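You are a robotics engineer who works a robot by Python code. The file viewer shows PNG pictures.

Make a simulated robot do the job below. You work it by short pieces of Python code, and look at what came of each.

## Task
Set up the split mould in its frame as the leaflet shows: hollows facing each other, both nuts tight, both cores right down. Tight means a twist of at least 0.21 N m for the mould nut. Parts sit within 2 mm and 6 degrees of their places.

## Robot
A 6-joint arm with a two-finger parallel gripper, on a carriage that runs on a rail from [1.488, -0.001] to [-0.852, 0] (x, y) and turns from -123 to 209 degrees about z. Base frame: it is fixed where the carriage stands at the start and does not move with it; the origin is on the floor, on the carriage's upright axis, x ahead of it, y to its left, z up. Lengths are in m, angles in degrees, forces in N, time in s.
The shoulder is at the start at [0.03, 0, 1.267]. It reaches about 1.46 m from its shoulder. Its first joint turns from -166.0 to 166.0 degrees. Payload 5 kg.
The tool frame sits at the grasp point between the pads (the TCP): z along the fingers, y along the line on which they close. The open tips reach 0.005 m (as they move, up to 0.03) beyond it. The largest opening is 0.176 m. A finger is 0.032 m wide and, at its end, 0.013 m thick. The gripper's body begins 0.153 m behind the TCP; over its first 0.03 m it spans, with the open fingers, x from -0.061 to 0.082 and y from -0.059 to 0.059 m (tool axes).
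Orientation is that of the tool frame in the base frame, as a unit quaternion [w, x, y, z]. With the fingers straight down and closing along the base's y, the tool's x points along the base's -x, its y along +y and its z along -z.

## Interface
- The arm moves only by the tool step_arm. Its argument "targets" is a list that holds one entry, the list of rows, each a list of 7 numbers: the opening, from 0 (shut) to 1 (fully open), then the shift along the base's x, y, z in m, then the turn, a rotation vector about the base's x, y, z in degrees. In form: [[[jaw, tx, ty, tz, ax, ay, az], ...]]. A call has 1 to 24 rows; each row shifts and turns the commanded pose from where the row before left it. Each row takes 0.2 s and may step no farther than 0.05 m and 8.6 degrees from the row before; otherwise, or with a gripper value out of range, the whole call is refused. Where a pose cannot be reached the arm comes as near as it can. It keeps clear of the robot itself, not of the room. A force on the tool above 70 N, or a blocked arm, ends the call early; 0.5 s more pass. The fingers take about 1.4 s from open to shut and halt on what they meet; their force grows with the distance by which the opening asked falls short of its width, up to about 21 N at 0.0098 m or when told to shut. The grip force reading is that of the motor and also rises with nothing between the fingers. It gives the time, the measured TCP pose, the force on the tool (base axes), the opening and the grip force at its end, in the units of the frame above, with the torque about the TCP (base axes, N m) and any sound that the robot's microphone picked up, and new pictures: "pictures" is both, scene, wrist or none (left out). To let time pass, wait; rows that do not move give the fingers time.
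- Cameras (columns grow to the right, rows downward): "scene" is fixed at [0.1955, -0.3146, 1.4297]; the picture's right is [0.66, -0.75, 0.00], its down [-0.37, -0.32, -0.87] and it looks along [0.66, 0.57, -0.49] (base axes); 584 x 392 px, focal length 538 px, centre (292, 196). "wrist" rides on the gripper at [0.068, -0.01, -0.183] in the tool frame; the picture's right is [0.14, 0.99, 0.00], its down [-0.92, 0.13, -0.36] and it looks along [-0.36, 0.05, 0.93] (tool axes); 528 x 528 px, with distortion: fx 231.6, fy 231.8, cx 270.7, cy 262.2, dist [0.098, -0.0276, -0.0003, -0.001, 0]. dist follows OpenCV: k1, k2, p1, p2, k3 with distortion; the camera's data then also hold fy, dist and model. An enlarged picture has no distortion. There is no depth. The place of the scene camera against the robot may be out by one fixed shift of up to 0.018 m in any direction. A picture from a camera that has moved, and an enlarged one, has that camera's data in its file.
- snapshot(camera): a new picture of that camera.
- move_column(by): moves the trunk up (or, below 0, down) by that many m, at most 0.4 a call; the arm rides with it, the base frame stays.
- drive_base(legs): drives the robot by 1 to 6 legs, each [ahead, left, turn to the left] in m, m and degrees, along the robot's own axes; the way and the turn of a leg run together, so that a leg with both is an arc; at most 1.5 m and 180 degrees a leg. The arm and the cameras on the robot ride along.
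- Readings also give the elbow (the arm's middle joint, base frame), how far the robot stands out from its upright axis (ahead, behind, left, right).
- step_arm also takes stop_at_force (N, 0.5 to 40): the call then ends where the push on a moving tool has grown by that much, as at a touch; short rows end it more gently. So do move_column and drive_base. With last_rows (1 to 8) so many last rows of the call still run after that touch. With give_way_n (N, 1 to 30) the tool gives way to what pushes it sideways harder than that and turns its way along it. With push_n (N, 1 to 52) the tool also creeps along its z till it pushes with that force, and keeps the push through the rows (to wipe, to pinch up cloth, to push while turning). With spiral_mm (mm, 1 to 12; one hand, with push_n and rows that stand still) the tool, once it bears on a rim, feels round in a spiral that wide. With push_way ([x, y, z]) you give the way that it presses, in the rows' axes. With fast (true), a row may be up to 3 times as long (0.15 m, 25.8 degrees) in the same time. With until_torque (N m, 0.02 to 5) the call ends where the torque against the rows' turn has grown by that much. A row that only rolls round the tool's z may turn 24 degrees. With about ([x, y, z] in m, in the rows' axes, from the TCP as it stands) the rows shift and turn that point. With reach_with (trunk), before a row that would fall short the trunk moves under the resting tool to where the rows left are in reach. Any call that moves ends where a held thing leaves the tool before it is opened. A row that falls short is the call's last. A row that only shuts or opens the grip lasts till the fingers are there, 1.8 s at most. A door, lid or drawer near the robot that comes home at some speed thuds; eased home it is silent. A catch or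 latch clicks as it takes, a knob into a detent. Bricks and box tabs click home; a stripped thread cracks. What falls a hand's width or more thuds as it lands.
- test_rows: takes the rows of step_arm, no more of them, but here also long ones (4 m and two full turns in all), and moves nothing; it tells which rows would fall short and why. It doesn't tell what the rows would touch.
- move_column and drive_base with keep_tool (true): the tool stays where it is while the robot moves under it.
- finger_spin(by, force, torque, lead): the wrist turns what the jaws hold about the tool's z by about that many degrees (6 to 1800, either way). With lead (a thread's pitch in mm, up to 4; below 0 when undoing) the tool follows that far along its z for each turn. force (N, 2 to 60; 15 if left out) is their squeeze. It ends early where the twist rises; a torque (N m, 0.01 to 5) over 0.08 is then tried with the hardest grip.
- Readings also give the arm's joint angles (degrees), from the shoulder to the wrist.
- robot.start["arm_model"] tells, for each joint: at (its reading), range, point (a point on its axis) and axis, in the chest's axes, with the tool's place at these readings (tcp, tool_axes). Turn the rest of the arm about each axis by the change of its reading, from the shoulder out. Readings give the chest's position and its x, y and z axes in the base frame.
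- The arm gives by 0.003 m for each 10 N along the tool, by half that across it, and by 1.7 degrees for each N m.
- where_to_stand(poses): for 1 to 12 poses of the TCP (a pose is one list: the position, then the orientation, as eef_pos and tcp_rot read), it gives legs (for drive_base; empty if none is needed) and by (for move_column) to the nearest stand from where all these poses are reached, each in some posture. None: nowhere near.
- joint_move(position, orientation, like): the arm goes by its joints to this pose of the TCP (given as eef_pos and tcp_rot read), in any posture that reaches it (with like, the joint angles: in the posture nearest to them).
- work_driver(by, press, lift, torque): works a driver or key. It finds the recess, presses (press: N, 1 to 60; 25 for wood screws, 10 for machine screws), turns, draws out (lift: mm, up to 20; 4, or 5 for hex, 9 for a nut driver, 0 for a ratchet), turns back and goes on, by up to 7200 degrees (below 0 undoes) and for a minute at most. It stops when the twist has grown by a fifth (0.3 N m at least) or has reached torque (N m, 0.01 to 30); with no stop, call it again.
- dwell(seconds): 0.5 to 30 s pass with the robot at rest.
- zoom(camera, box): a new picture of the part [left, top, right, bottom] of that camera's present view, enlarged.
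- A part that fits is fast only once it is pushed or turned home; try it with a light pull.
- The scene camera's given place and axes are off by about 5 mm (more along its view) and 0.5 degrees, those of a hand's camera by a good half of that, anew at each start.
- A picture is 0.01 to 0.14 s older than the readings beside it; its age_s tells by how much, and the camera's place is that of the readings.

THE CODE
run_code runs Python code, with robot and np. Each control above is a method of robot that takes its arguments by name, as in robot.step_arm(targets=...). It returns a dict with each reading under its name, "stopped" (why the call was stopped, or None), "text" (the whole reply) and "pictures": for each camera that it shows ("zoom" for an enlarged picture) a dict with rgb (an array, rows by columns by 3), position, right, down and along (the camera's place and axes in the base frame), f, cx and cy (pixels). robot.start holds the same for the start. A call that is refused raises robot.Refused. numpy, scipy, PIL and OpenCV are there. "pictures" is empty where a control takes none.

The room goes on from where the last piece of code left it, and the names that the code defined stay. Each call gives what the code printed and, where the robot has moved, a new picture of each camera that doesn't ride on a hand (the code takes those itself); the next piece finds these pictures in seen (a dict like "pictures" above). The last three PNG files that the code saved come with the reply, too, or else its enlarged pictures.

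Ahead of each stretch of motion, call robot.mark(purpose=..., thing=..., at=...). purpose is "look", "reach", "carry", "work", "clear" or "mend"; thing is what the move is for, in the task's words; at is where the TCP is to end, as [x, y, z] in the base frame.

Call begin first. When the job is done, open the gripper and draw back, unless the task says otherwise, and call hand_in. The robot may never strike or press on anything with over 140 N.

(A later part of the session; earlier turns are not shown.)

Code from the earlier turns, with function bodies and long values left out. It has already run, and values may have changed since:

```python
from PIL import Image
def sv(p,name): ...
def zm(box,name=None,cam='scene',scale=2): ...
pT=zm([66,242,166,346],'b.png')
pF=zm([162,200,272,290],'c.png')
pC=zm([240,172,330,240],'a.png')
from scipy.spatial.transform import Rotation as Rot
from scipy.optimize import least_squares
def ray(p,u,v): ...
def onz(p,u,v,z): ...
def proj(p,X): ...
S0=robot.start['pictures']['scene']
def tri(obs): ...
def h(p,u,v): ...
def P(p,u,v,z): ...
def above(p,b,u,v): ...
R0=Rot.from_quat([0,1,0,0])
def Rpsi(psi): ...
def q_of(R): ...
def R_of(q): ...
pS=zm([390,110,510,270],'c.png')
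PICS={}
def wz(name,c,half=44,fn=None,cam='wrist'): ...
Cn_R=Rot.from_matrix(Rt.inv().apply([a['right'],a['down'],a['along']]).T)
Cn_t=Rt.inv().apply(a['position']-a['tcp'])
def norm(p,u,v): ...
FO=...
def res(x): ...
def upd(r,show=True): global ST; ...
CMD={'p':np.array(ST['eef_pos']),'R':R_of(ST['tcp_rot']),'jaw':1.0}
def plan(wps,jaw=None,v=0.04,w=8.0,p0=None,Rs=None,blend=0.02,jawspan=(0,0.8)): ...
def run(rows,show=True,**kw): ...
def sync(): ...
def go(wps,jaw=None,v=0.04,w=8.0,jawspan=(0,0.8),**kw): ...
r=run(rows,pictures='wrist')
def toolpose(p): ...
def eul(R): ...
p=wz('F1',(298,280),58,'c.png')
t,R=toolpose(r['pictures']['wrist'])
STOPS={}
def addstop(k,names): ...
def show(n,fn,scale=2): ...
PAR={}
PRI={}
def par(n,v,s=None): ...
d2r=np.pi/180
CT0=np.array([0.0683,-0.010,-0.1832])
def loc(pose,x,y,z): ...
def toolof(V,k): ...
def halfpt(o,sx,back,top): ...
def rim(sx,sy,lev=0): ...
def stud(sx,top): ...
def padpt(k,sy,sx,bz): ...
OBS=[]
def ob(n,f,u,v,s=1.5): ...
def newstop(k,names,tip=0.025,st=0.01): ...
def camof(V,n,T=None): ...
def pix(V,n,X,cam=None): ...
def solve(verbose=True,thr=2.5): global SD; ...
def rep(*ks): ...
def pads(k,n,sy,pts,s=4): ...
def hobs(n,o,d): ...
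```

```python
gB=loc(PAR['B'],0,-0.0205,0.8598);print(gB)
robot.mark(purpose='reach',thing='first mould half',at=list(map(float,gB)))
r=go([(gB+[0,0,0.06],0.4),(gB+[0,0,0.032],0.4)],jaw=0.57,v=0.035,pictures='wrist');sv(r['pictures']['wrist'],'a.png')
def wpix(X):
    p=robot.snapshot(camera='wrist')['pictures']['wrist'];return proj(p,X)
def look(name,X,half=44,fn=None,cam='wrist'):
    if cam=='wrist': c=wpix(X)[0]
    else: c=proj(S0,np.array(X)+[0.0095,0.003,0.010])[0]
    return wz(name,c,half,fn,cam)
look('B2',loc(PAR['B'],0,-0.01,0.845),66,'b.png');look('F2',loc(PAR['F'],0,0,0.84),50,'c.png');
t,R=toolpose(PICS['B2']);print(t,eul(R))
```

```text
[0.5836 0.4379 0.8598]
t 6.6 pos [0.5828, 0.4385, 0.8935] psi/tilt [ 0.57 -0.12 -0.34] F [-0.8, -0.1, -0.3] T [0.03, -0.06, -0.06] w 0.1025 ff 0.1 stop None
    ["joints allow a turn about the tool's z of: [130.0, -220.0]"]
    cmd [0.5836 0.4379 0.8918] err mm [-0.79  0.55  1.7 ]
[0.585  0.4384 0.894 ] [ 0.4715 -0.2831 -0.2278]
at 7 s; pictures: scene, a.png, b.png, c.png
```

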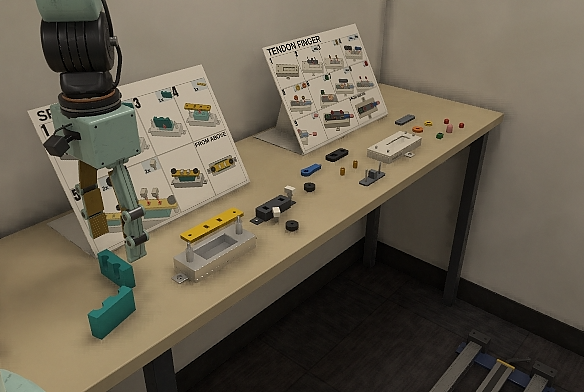

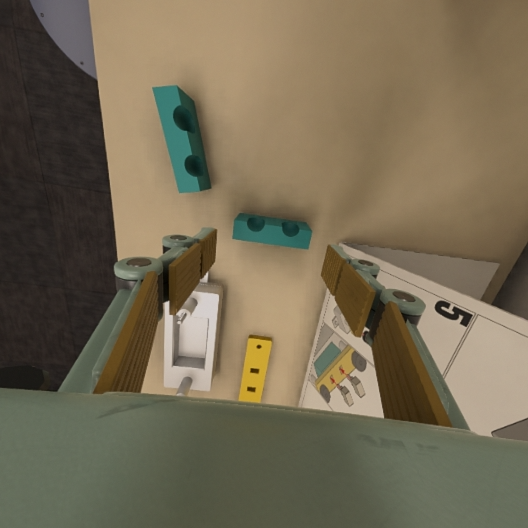

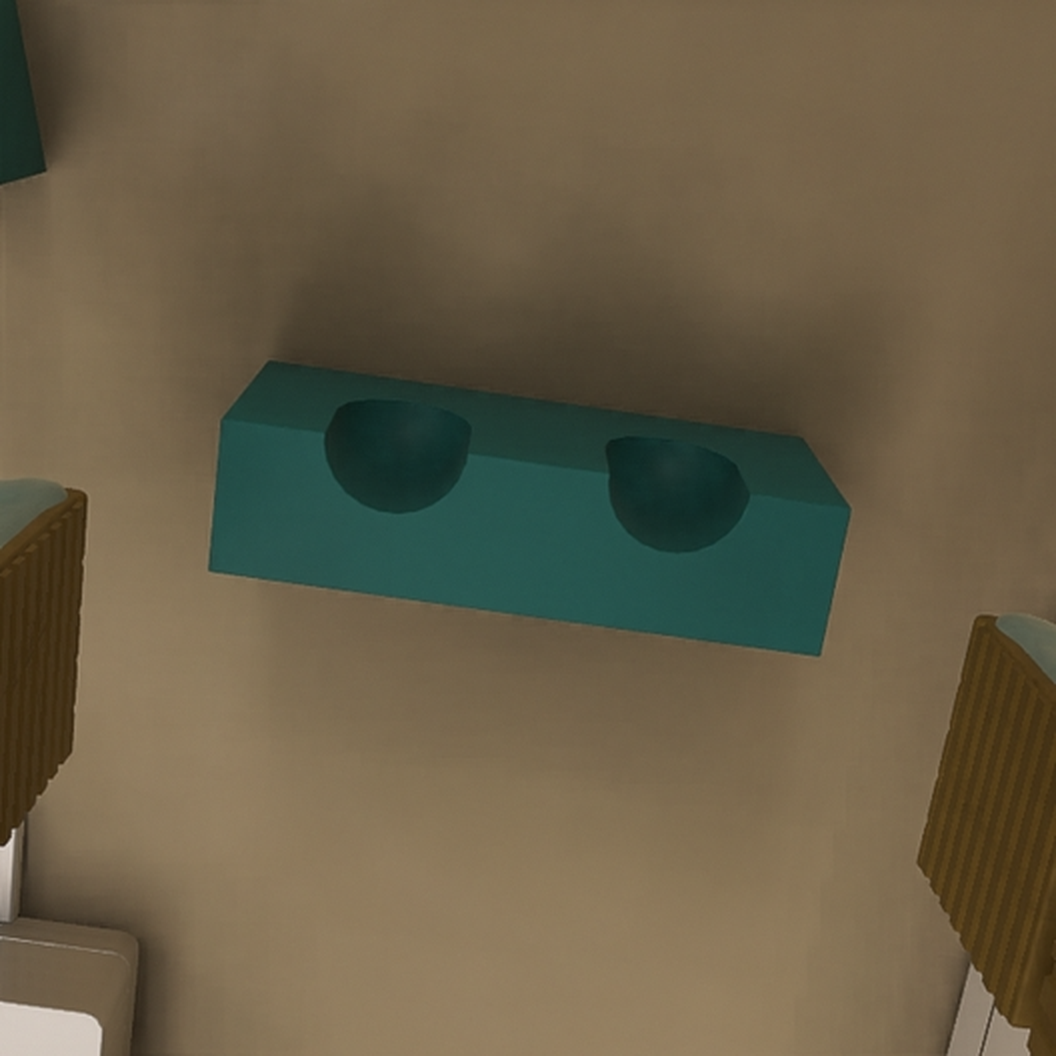

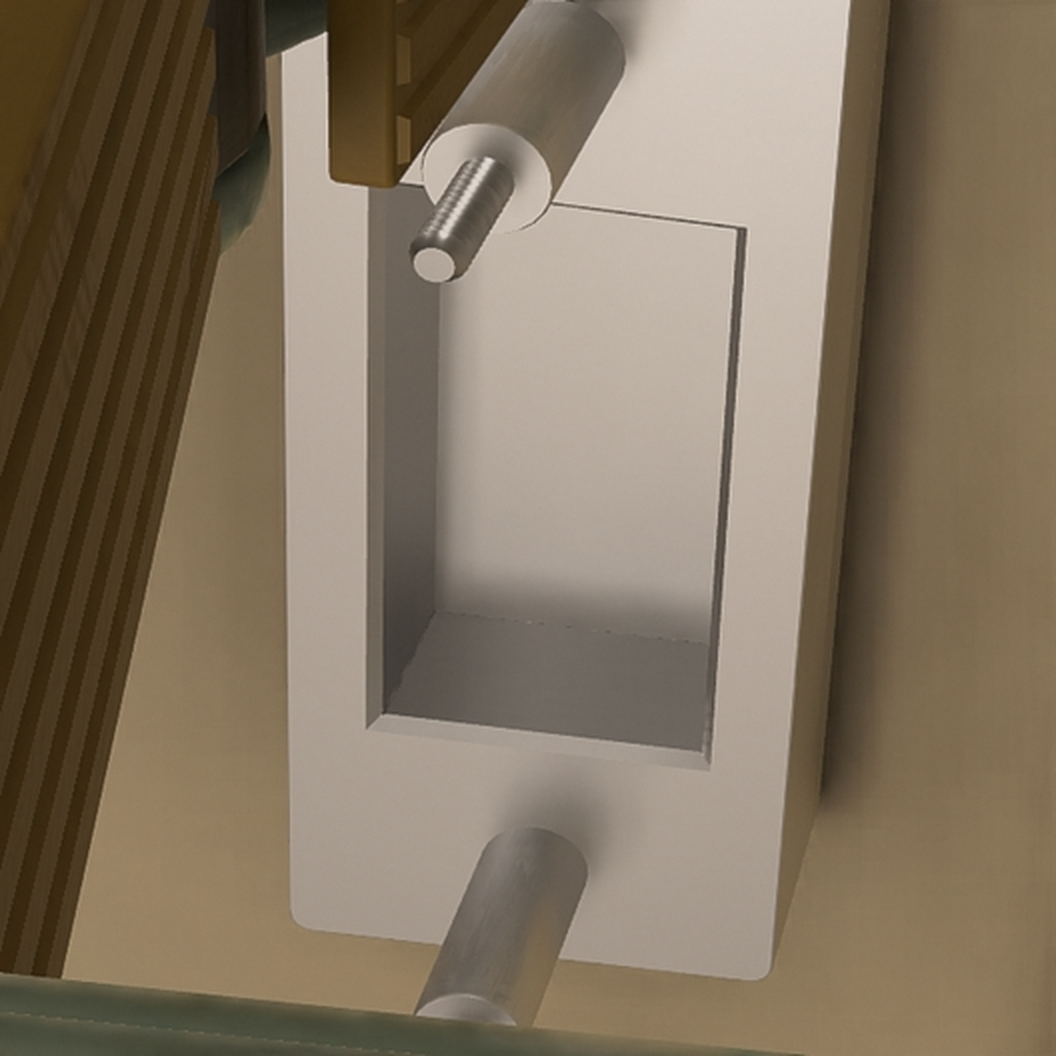

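```python
look('A2',loc(PAR['A'],0,-0.01,0.83),58,'a.png');wz('Y2',(255,365),44,'b.png')
newstop(2,['B2','F2','A2','Y2'])
hobs('B2','B',{(1,0,1):(851,507),(-1,0,1):(222,419),(-1,1,1):(209,571),(1,1,1):(821,657),(1,0,0):(804,436),(-1,0,0):(268,361)})
pads(2,'B2',-1,[(87,493),(71,754)],3);pads(2,'B2',1,[(976,617),(917,862)],3)
for k,uv in {(1,-1):(366,729),(1,1):(710,771),(-1,1):(747,228),(1,-1,1):(383,713),(1,1,1):(703,751),(1,-1,2):(435,611)}.items():ob('F2',rim(*k),*uv)
for k,uv in {(-1,1):(433,264),(-1,0):(487,178)}.items():ob('F2',stud(*k),*uv)
solve();rep('wc','zt','half','A','B','F','Fd','tip2');t,R=toolof(PAR,2);print(t,eul(R),(t-CMD['p'])*1000)
```

```text
rms 0.8675166941344864 cost 67.47324150978787
  big 1 fL0 (695, 648) [ -3.5256 -12.4045]
  big 10 fL1 (590, 352) [10.9979  7.214 ]
  big 21 sf0 (527, 645) [-7.0327  2.3897]
wc [ 0.21  7.71 -0.67  0.59  0.28  0.69] +- [1.52 1.63 1.18 0.37 0.41 0.91]
zt [799.8] +- [1.11]
half [79.71 19.82 44.63] +- [0.16 0.09 0.22]
A [502.65 354.33 249.58] +- [0.54 0.46 2.24]
B [ 562.53  437.88 1580.15] +- [0.51 0.49 1.91]
F [736.95 354.9   -0.37] +- [0.58 0.49 1.79]
Fd [41.58 21.83 27.15 61.82 52.17 67.53  7.66  1.49] +- [0.13 0.08 0.45 0.17 0.43 0.43 0.5  0.08]
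tip2 [25.32  0.27 -0.36] +- [0.96 0.3  0.32]
[0.5837 0.4387 0.8937] [ 0.523  -0.2171 -0.318 ] [0.1214 0.794  1.9312]
at 7 s; pictures: a.png, b.png
```

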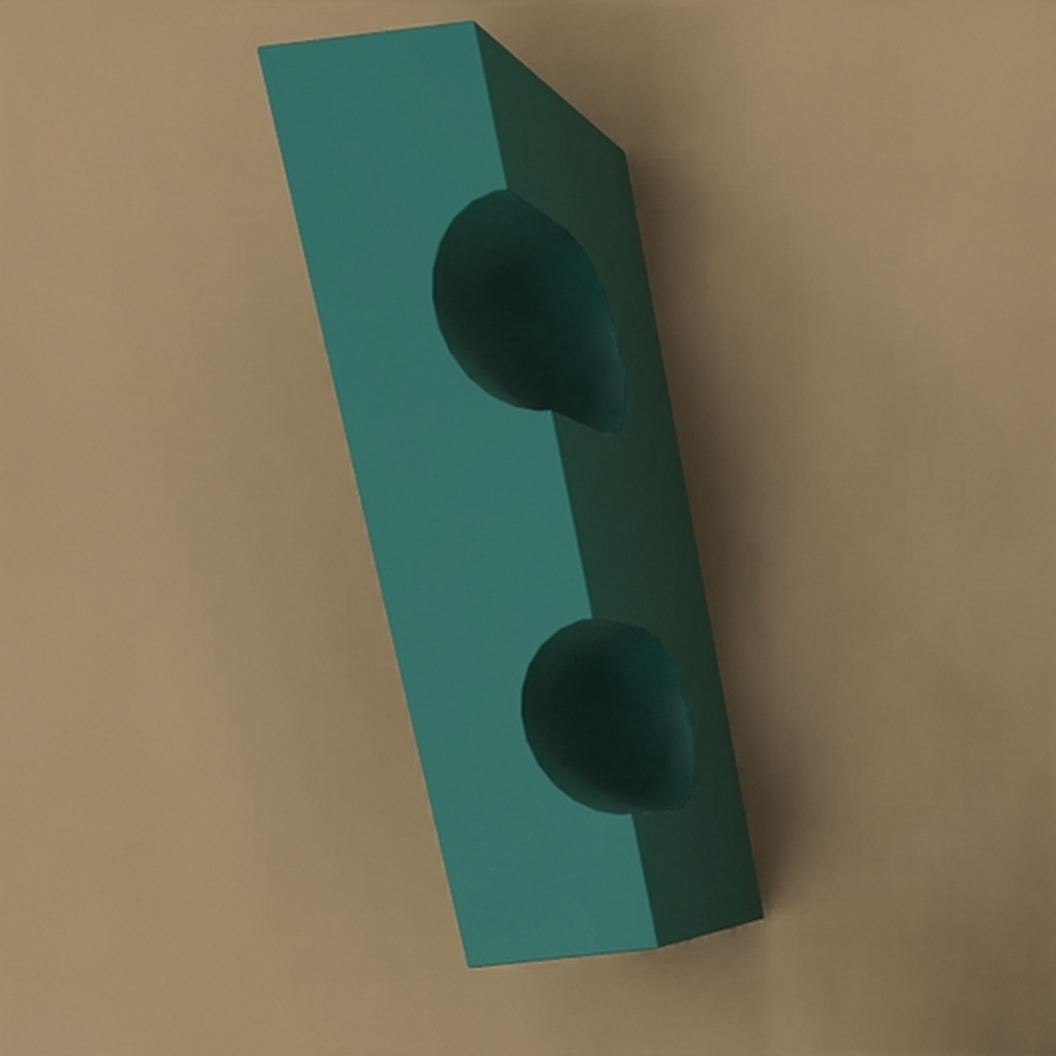

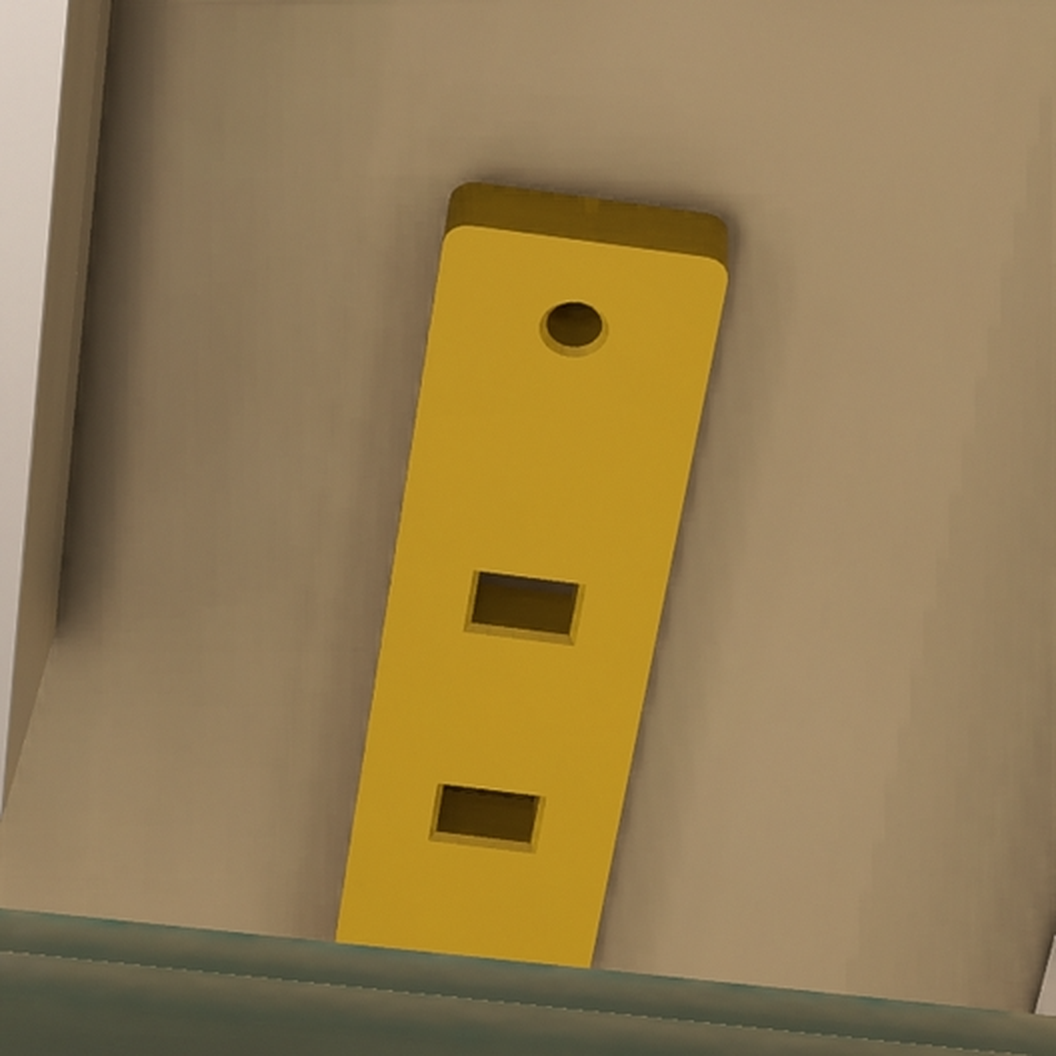

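```python
hobs('A2','A',{(-1,0,1):(473,20),(-1,1,1):(258,47),(1,1,1):(469,968),(1,0,1):(659,947),(-1,0,0):(626,151),(1,0,0):(764,918)})
solve(thr=3.3)
def rebase(k):
    t,R=toolof(PAR,k);print('rebase mm',np.round((t-CMD['p'])*1000,2),'deg',np.round(np.degrees((R*CMD['R'].inv()).as_rotvec()),2));CMD['p']=t.copy();CMD['R']=R
def grip(j,n=1,**kw): return run([[j,0,0,0,0,0,0]]*n,**kw)
rebase(2)
gB=loc(PAR['B'],0,-0.0205,0.8585);psiB=np.degrees(PAR['B'][2])-90
r=run(plan([(gB,psiB)],jaw=0.54,v=0.02)+[[0.38,0,0,0,0,0,0]],pictures='wrist')
look('B3',loc(PAR['B'],0,-0.01,0.845),66,'a.png');look('sB3',loc(PAR['B'],0,-0.01,0.84),40,'b.png','scene');look('A3',loc(PAR['A'],0,-0.01,0.83),66,'c.png');
```

```text
rms 0.8494755957305711 cost 68.91787069827882
rebase mm [0.12 0.79 1.95] deg [-0.32 -0.22  0.12]
t 8.2 pos [0.583, 0.4359, 0.8574] psi/tilt [ 0.69 -0.11  0.46] F [0.0, 0.1, 0.9] T [0.02, -0.02, 0.01] w 0.0799 ff 20.6 stop None
    ["joints allow a turn about the tool's z of: [140.0, -220.0]"]
    cmd [0.5831 0.4381 0.8585] err mm [-0.12 -2.19 -1.1 ]
at 8 s; pictures: scene, a.png, b.png, c.png
```

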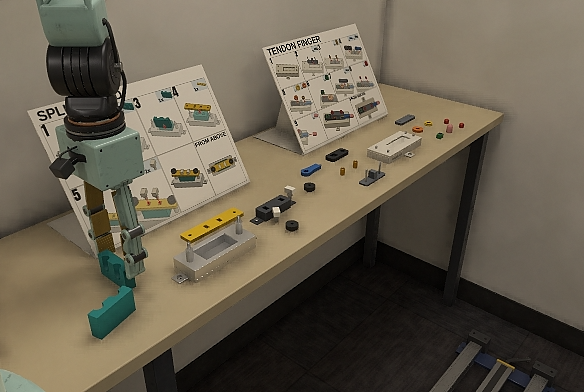

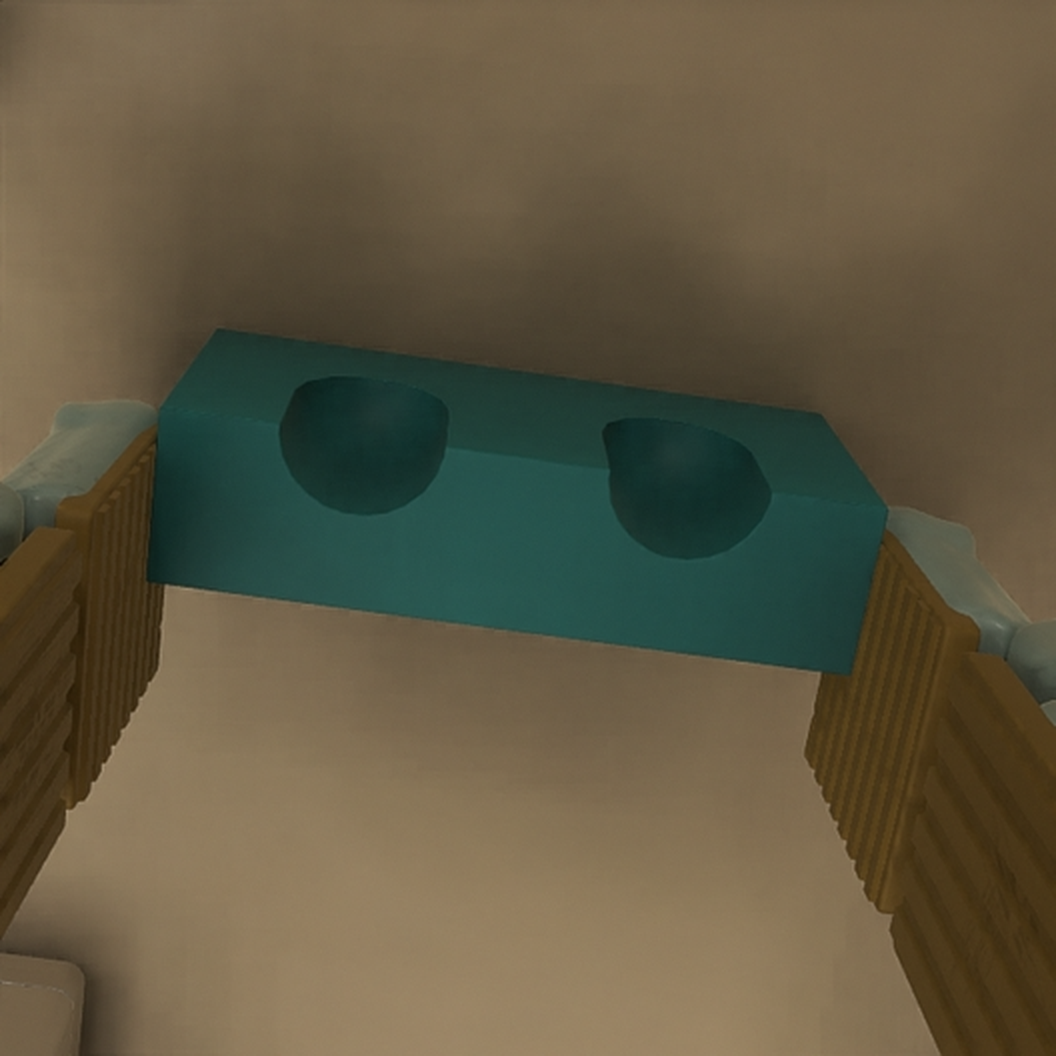

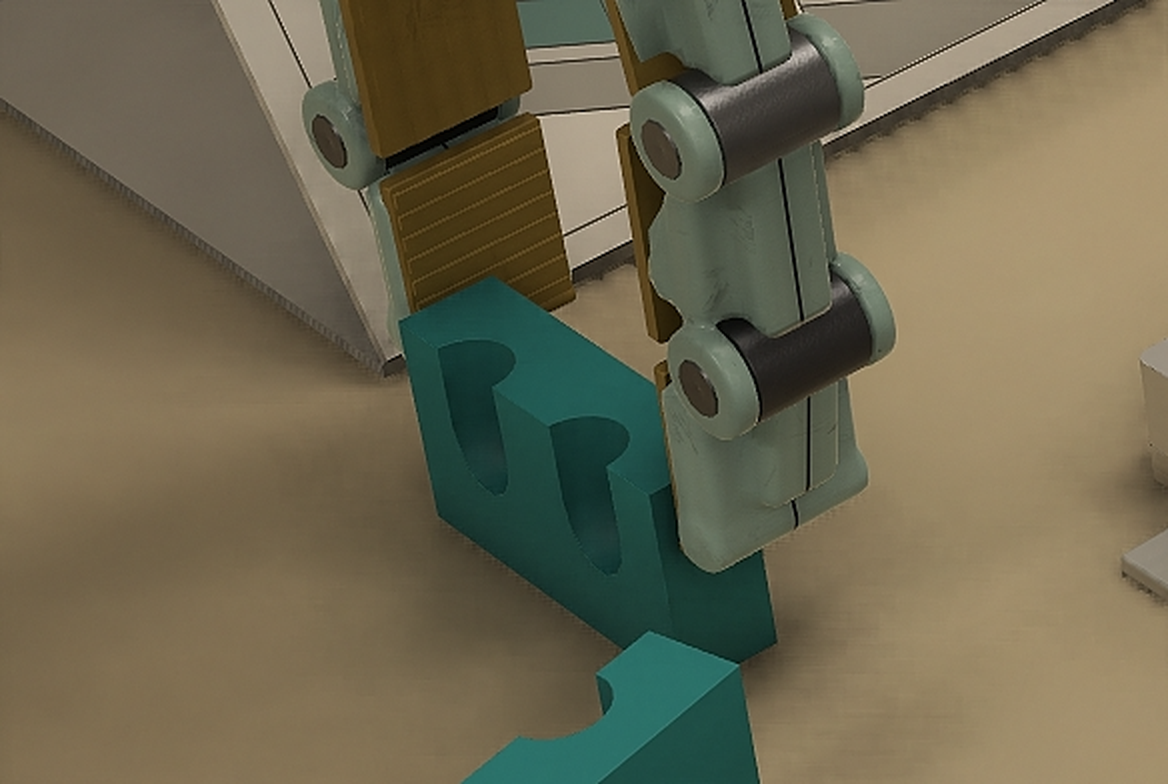

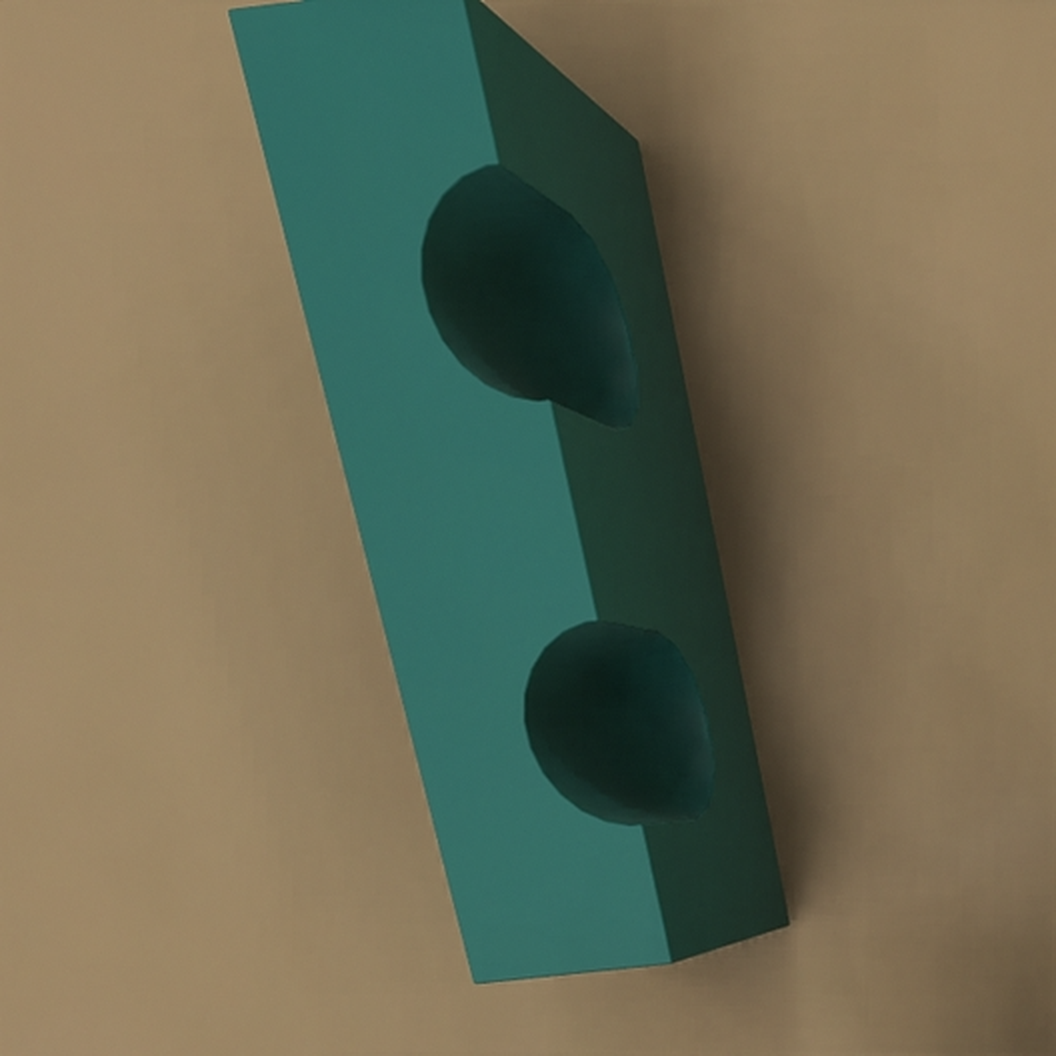

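```python
newstop(3,['B3','sB3','A3'],.028)
hobs('A3','A',{(-1,1,1):(229,10),(1,1,1):(475,984),(1,0,1):(672,963),(-1,0,0):(639,140),(1,0,0):(790,924)})
# held object: pose in the tool frame; object frame has z up
def holdinit(name,k,pos,yaw):
    t,R=toolof(PAR,k);HOLD[name]=R.inv()*Rot.from_euler('z',yaw);par(name,np.r_[0,0,0,R.inv().apply(np.array(pos)-t)],[.03]*3+[.01]*3)
HOLD={}
def heldpose(V,name): return V[name][3:],Rot.from_rotvec(V[name][:3])*HOLD[name]
def heldpt(name,k,fl):
    def f(V,T):
        t,R=T[k];ht,hR=heldpose(V,name);return t+R@(ht+hR.apply(fl(V)))
    return f
def hl(sx,back,top): return lambda V:np.array([sx*V['half'][0]/2,-back*V['half'][1],top*V['half'][2]])
def hheld(n,name,d):
    for k,uv in d.items(): ob(n,heldpt(name,PICS[n]['stop'],hl(*k)),*uv)
holdinit('hB',3,[PAR['B'][0],PAR['B'][1],0.8],PAR['B'][2])
hheld('B3','hB',{(1,0,1):(888,508),(-1,0,1):(160,408),(-1,1,1):(147,581),(1,1,1):(853,675),(1,0,0):(821,414),(-1,0,0):(217,328)})
hheld('sB3','hB',{(1,0,1):(400,322),(-1,0,1):(650,495),(1,1,1):(493,276),(-1,1,0):(777,641),(1,0,0):(438,516)})
pads(3,'B3',-1,[None,(159,668),(93,506),(77,808)],4);pads(3,'B3',1,[None,(805,752),(946,623),(873,910)],4)
pads(3,'sB3',1,[None,(577,299),(388,181),(538,115)],2.5)
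solve(thr=3.3);rep('wc','zt','half','A','F','hB','tip3','pad')
def where(name,k):
    t,R=toolof(PAR,k);ht,hR=heldpose(PAR,name);p=t+R.apply(ht);e=(R*hR).as_euler('ZYX',degrees=True);print('tool',t,eul(R),'| obj',np.round(p*1000,2),'yaw',round(e[0],2),'up',np.round(np.degrees((R*hR).apply([0,0,1])[:2]),2));return p,R*hR
where('hB',3);
```

```text
rms 0.8329268296748463 cost 86.53041858762788
wc [ 0.36  6.53 -0.44  0.67  0.37  0.94] +- [1.27 1.33 1.12 0.32 0.34 0.85]
zt [798.67] +- [0.95]
half [79.83 19.82 44.7 ] +- [0.14 0.07 0.16]
A [503.1  354.22 250.56] +- [0.43 0.4  1.62]
F [737.63 354.78  -0.27] +- [0.47 0.44 1.69]
hB [-0.09  3.7  -2.   19.74 -0.23 59.72] +- [3.06 3.55 2.13 0.23 0.21 0.89]
tip3 [29.04 -0.21  0.13] +- [0.82 0.29 0.29]
pad [15.77 41.84  0.41] +- [0.08 0.26 0.23]
tool [0.5825 0.4367 0.8584] [ 0.5989 -0.1519  0.4089] | obj [562.97 436.66 798.64] yaw 90.57 up [0.17 0.05]
at 8 s; pictures: none, as the robot has not moved
```

```python
def tcp_for(name,pos,yaw):
    ht,hR=heldpose(PAR,name);R=Rot.from_euler('z',yaw)*hR.inv();return np.array(pos)-R.apply(ht),R
zt=PAR['zt'][0];F=PAR['F']
pe,Re=tcp_for('hB',loc(F,0,0.0003,zt+0.0077),F[2]+np.pi)
p1,R1=tcp_for('hB',loc(F,0,-0.002,zt+0.034),F[2]+np.pi);print(pe,p1,eul(R1))
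robot.mark(purpose='carry',thing='first mould half',at=list(map(float,pe)))
c=CMD['p']
rows=plan([(c+[0,0,0.03],None),(c+[0.03,-0.02,0.085],20),([p1[0]-0.004,p1[1],0.943],85),(p1+[0,0,0.025],R1),(p1,R1)],v=0.03)
print(len(rows),robot.test_rows(targets=[rows])['text'])
r=run(rows,pictures='wrist')
look('H4',loc(F,0,0,0.85),72,'a.png');look('sH4',loc(F,0,0,0.85),40,'b.png','scene');sv(r['pictures']['wrist'],'c.png')
```

```text
[0.7379 0.3745 0.8662] [0.7379 0.3722 0.8925] [90.0161  0.4532  0.3283]
15 every row is in reach
t 9.5 pos [0.6109, 0.42, 0.935] psi/tilt [18.06  0.41  0.4 ] F [0.6, 0.3, -0.3] T [-0.04, 0.04, 0.01] w 0.0665 ff 0.0 stop stopped in row 5: the held thing left the tool; the commanded pose is now the measured one
    ["joints allow a turn about the tool's z of: [150.0, -190.0]", 'stopped in row 5: the held thing left the tool; the commanded pose is now the measured one']
    cmd [0.6109 0.42   0.935 ] err mm [0. 0. 0.]
at 10 s; pictures: scene, a.png, b.png, c.png
```

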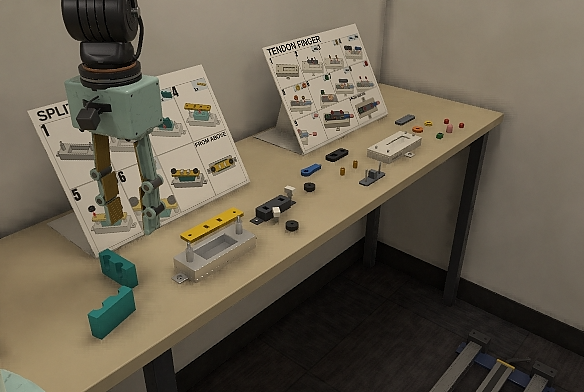

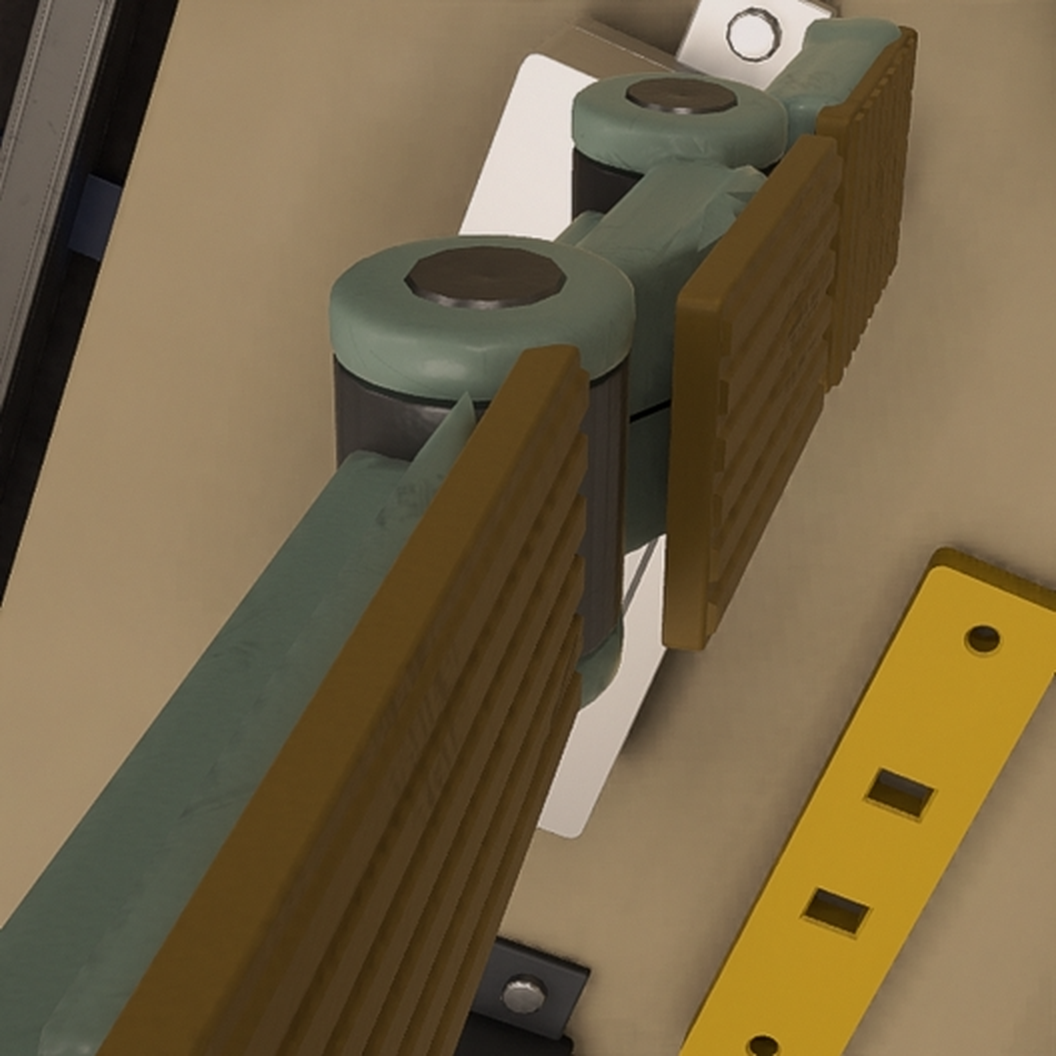

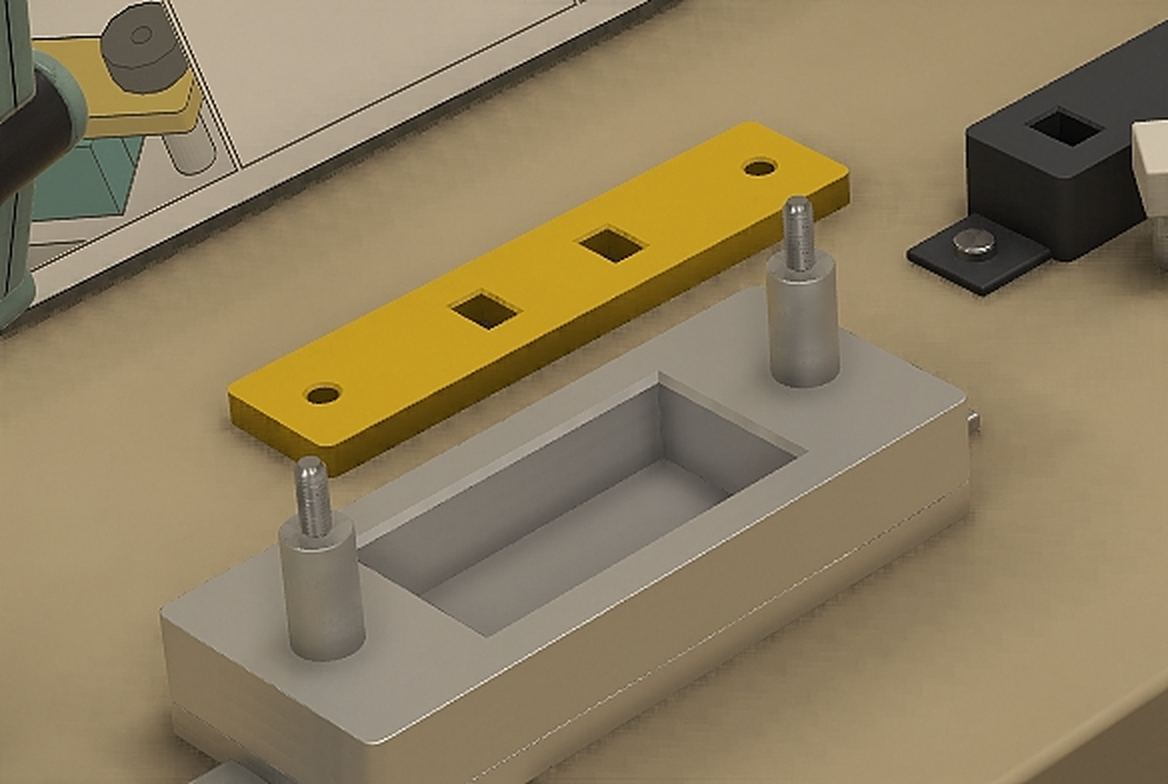

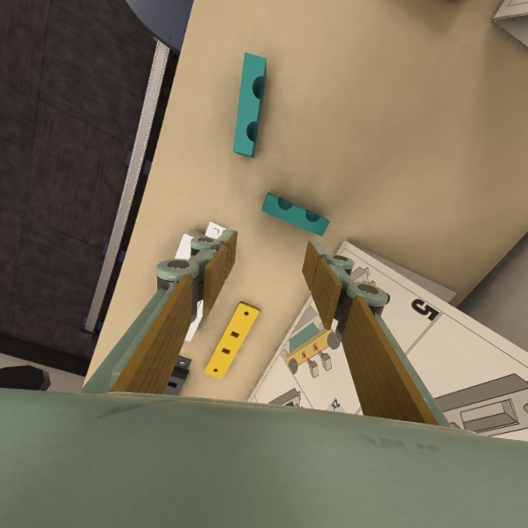

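```python
print(r['text'])
look('B4',loc(PAR['B'],0,-0.01,0.835),44,'a.png');look('sB4',loc(PAR['B'],0,-0.01,0.83),40,'b.png','scene');look('sG4',CMD['p']+[0,0,0.03],55,'c.png','scene');look('A4',loc(PAR['A'],0,-0.01,0.835),60);
```

```text
t: 9.5
eef_pos: [0.6109, 0.42, 0.935]
tcp_rot: [-0.003, -0.157, 0.988, 0.004]
wrist_force: [0.6, 0.3, -0.3]
wrist_torque: [-0.04, 0.04, 0.01]
gripper_width: 0.0665
finger_force: 0.0
joint angles: [-43.0, 41.9, 0.0, 126.0, 3.0, 12.0, 22.0]
elbow: [0.5109, 0.3188, 1.7217]
joints allow a turn about the tool's z of: [150.0, -190.0]
trunk travel left (down, up): [-0.234, 0.116]
robot x, y, heading: [0.1372, 0.0031, -0.0]
stands out: [1.581, 1.219, 0.487, 0.247]
chest position: [0.1383, 0.0011, 1.2664]
chest axes: [[1.0, 0.0002, -0.0001], [-0.0002, 1.0, -0.0003], [0.0001, 0.0003, 1.0]]
stopped in row 5: the held thing left the tool; the commanded pose is now the measured one
at 10 s; pictures: a.png, b.png, c.png
```

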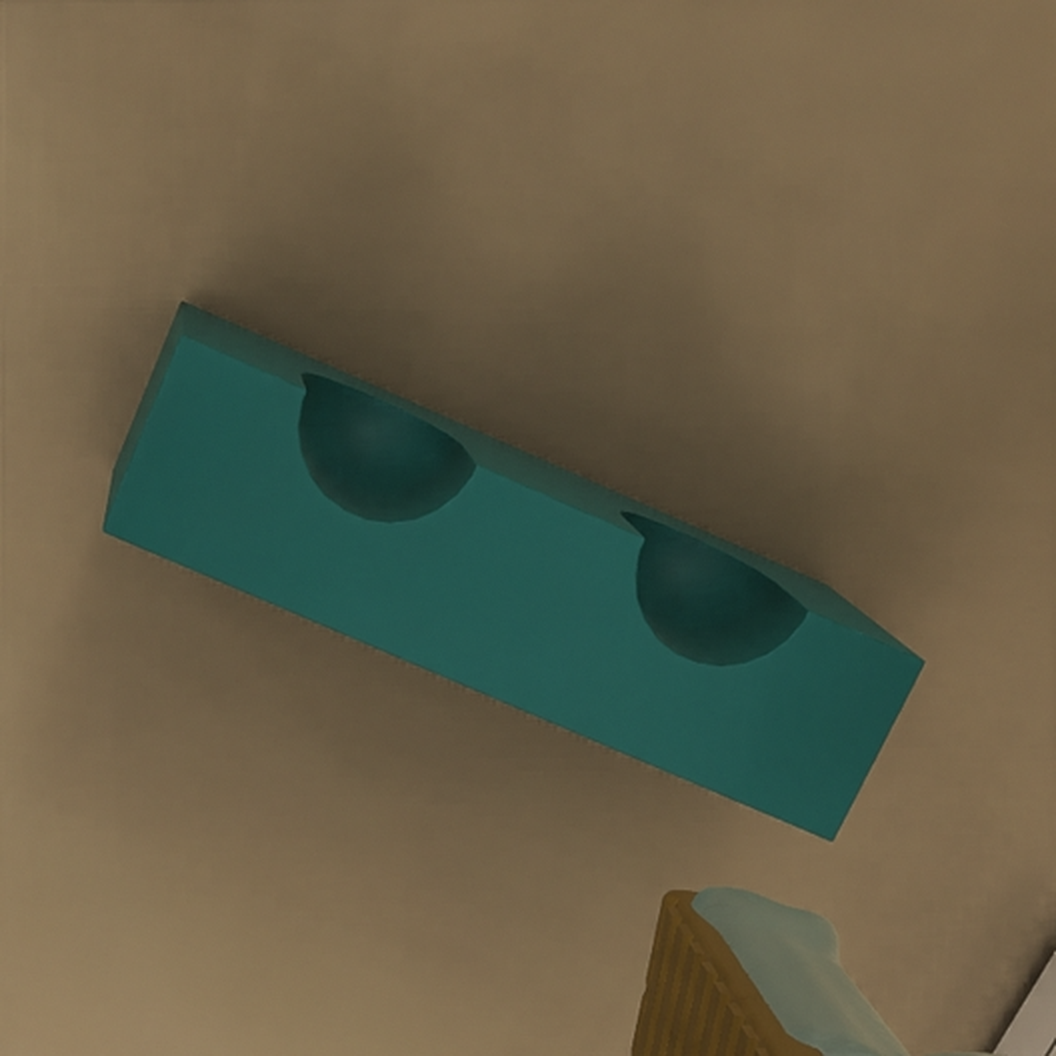

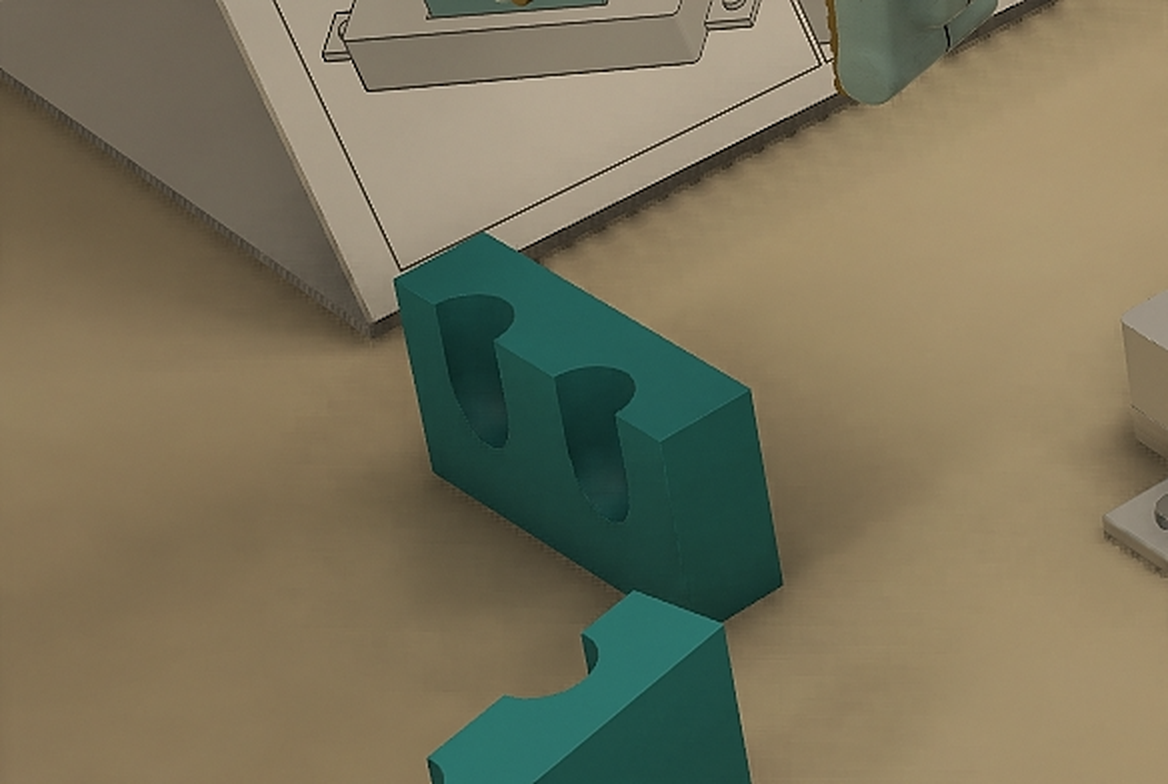

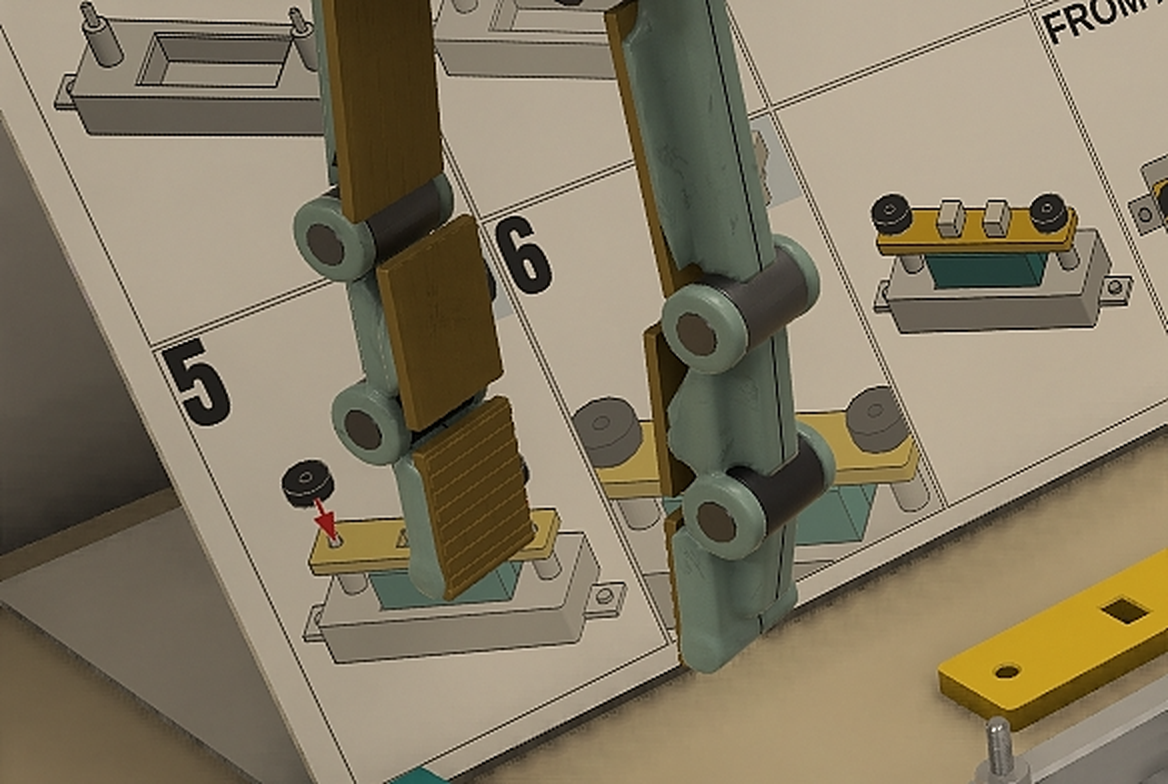

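```python
newstop(4,['B4','sB4','sG4','A4','H4'],.029)
par('B2',PAR['B'],1)
hobs('B4','B2',{(1,0,1):(925,661),(-1,0,1):(184,335),(-1,1,1):(103,530),(1,1,1):(833,842),(-1,0,0):(182,301)})
hobs('sB4','B2',{(1,0,1):(393,279),(-1,0,1):(661,441),(-1,1,1):(751,389),(1,1,1):(484,231),(-1,1,0):(783,584),(1,0,0):(432,471)})
pads(4,'sG4',1,[(450,602),(535,539),(420,455),(508,399)],2.5)
solve(thr=3.3);rep('B','B2','tip4','zt');print(np.degrees(PAR['B2'][2]))
print(np.cumsum(np.array(rows)[:6,1:],0))
```

```text
rms 0.8147587072282859 cost 94.80666981659789
B [ 563.08  437.81 1580.54] +- [0.37 0.37 1.81]
B2 [ 566.7   436.82 1625.89] +- [0.38 0.4  2.02]
tip4 [30.41 -0.    0.32] +- [0.93 0.4  0.35]
zt [798.5] +- [0.93]
93.15663692003322
[[ 0.      0.      0.0095  0.      0.      0.    ]
 [ 0.0038 -0.0025  0.0331 -0.     -0.      2.4765]
 [ 0.0144 -0.0096  0.0565 -0.     -0.      9.3623]
 [ 0.0269 -0.0175  0.0767 -0.     -0.     17.283 ]
 [ 0.0407 -0.024   0.0849 -0.     -0.     25.2038]
 [ 0.0554 -0.0297  0.0849 -0.     -0.     33.1245]]
at 10 s; pictures: none, as the robot has not moved
```

```python
def rayV(n,u,v):
    t,R=camof(PAR,n);d=R@np.r_[norm(PICS[n],u,v),1];return t,d/np.linalg.norm(d)
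def Z(n,u,v,z):
    o,d=rayV(n,u,v);return o+d*(z-o[2])/d[2]
def intool(n,u,v,ax,val):
    o,d=rayV(n,u,v);t,R=toolof(PAR,PICS[n]['stop']);o=R.inv().apply(o-t);d=R.inv().apply(d);return o+d*(val-o[ax])/d[ax]
def tri2(*obs):
    A=np.zeros((3,3));b=np.zeros(3);L=[]
    for n,u,v in obs:
        o,d=rayV(n,u,v);M=np.eye(3)-np.outer(d,d);A+=M;b+=M@o;L.append((o,M))
    X=np.linalg.solve(A,b);return X,np.round([1000*np.linalg.norm(M@(X-o)) for o,M in L],2)
t,R=toolof(PAR,1)
X,e=tri2(('fR1',803,386),('sf2',249,293));k=R.inv().apply(X-t);print('knuckle centre',k-[0,.0526,PAR['tip1'][0]],e)
for nm,uv,x in [('kn c',(404,507),k[0]),('kn bottom',(410,551),k[0]-.002),('kn out',(363,503),k[0]-.002),('bulge',(407,678),.014),('tip',(432,704),.014),('shaft',(418,620),.014)]:
    print(nm,(intool('sf0',*uv,0,x)-[0,.0882,.005])*1000)
for uv in [(525,198),(534,222),(450,168)]: print((intool('fR1',*uv,2,PAR['tip1'][0]-.007)-[0,.0526,PAR['tip1'][0]])*1000)
```

```text
knuckle centre [ 0.017   0.0179 -0.0449] [0.01 0.01]
kn c [ 17.0101  16.6181 -45.335 ]
kn bottom [ 15.0101  14.8555 -34.1059]
kn out [ 15.0101  27.3026 -41.1503]
bulge [14.     11.9567 -1.8445]
tip [14.      5.2271  1.9685]
shaft [ 14.      11.2817 -17.4426]
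[16.6425 11.5329 -7.    ]
[14.8969 12.6801 -7.    ]
[18.134   5.3872 -7.    ]
at 10 s; pictures: none, as the robot has not moved
```

```python
t,R=toolof(PAR,4);print((t-CMD['p'])*1000,eul(R),eul(CMD['R']))
rebase(4)
zt=PAR['zt'][0]
gB=loc(PAR['B2'],0,-0.016,zt+0.0447-0.0150+0.029);psiB=np.degrees(PAR['B2'][2])-90
robot.mark(purpose='mend',thing='first mould half',at=list(map(float,gB)))
rows=plan([(gB+[0,0,0.04],psiB),(gB,psiB)],jaw=0.56,v=0.02,w=6,jawspan=(0,0.3))
r=run(rows,pictures='wrist')
look('B5',loc(PAR['B2'],0,-0.01,0.845),66,'a.png');look('sB5',loc(PAR['B2'],0,-0.01,0.84),40,'b.png','scene');
```

```text
[-0.2291 -0.003   0.8653] [18.0483  0.3722  0.4974] [18.057   0.4113  0.3986]
rebase mm [-0.23 -0.    0.87] deg [ 0.1  -0.04 -0.01]
t 11.4 pos [0.5849, 0.4371, 0.8577] psi/tilt [ 3.09  0.22 -0.24] F [-0.4, -0.4, 0.0] T [0.01, -0.05, 0.02] w 0.0984 ff 0.0 stop None
    ["joints allow a turn about the tool's z of: [130.0, -220.0]"]
    cmd [0.5827 0.4377 0.8572] err mm [ 2.22 -0.61  0.5 ]
at 11 s; pictures: scene, a.png, b.png
```

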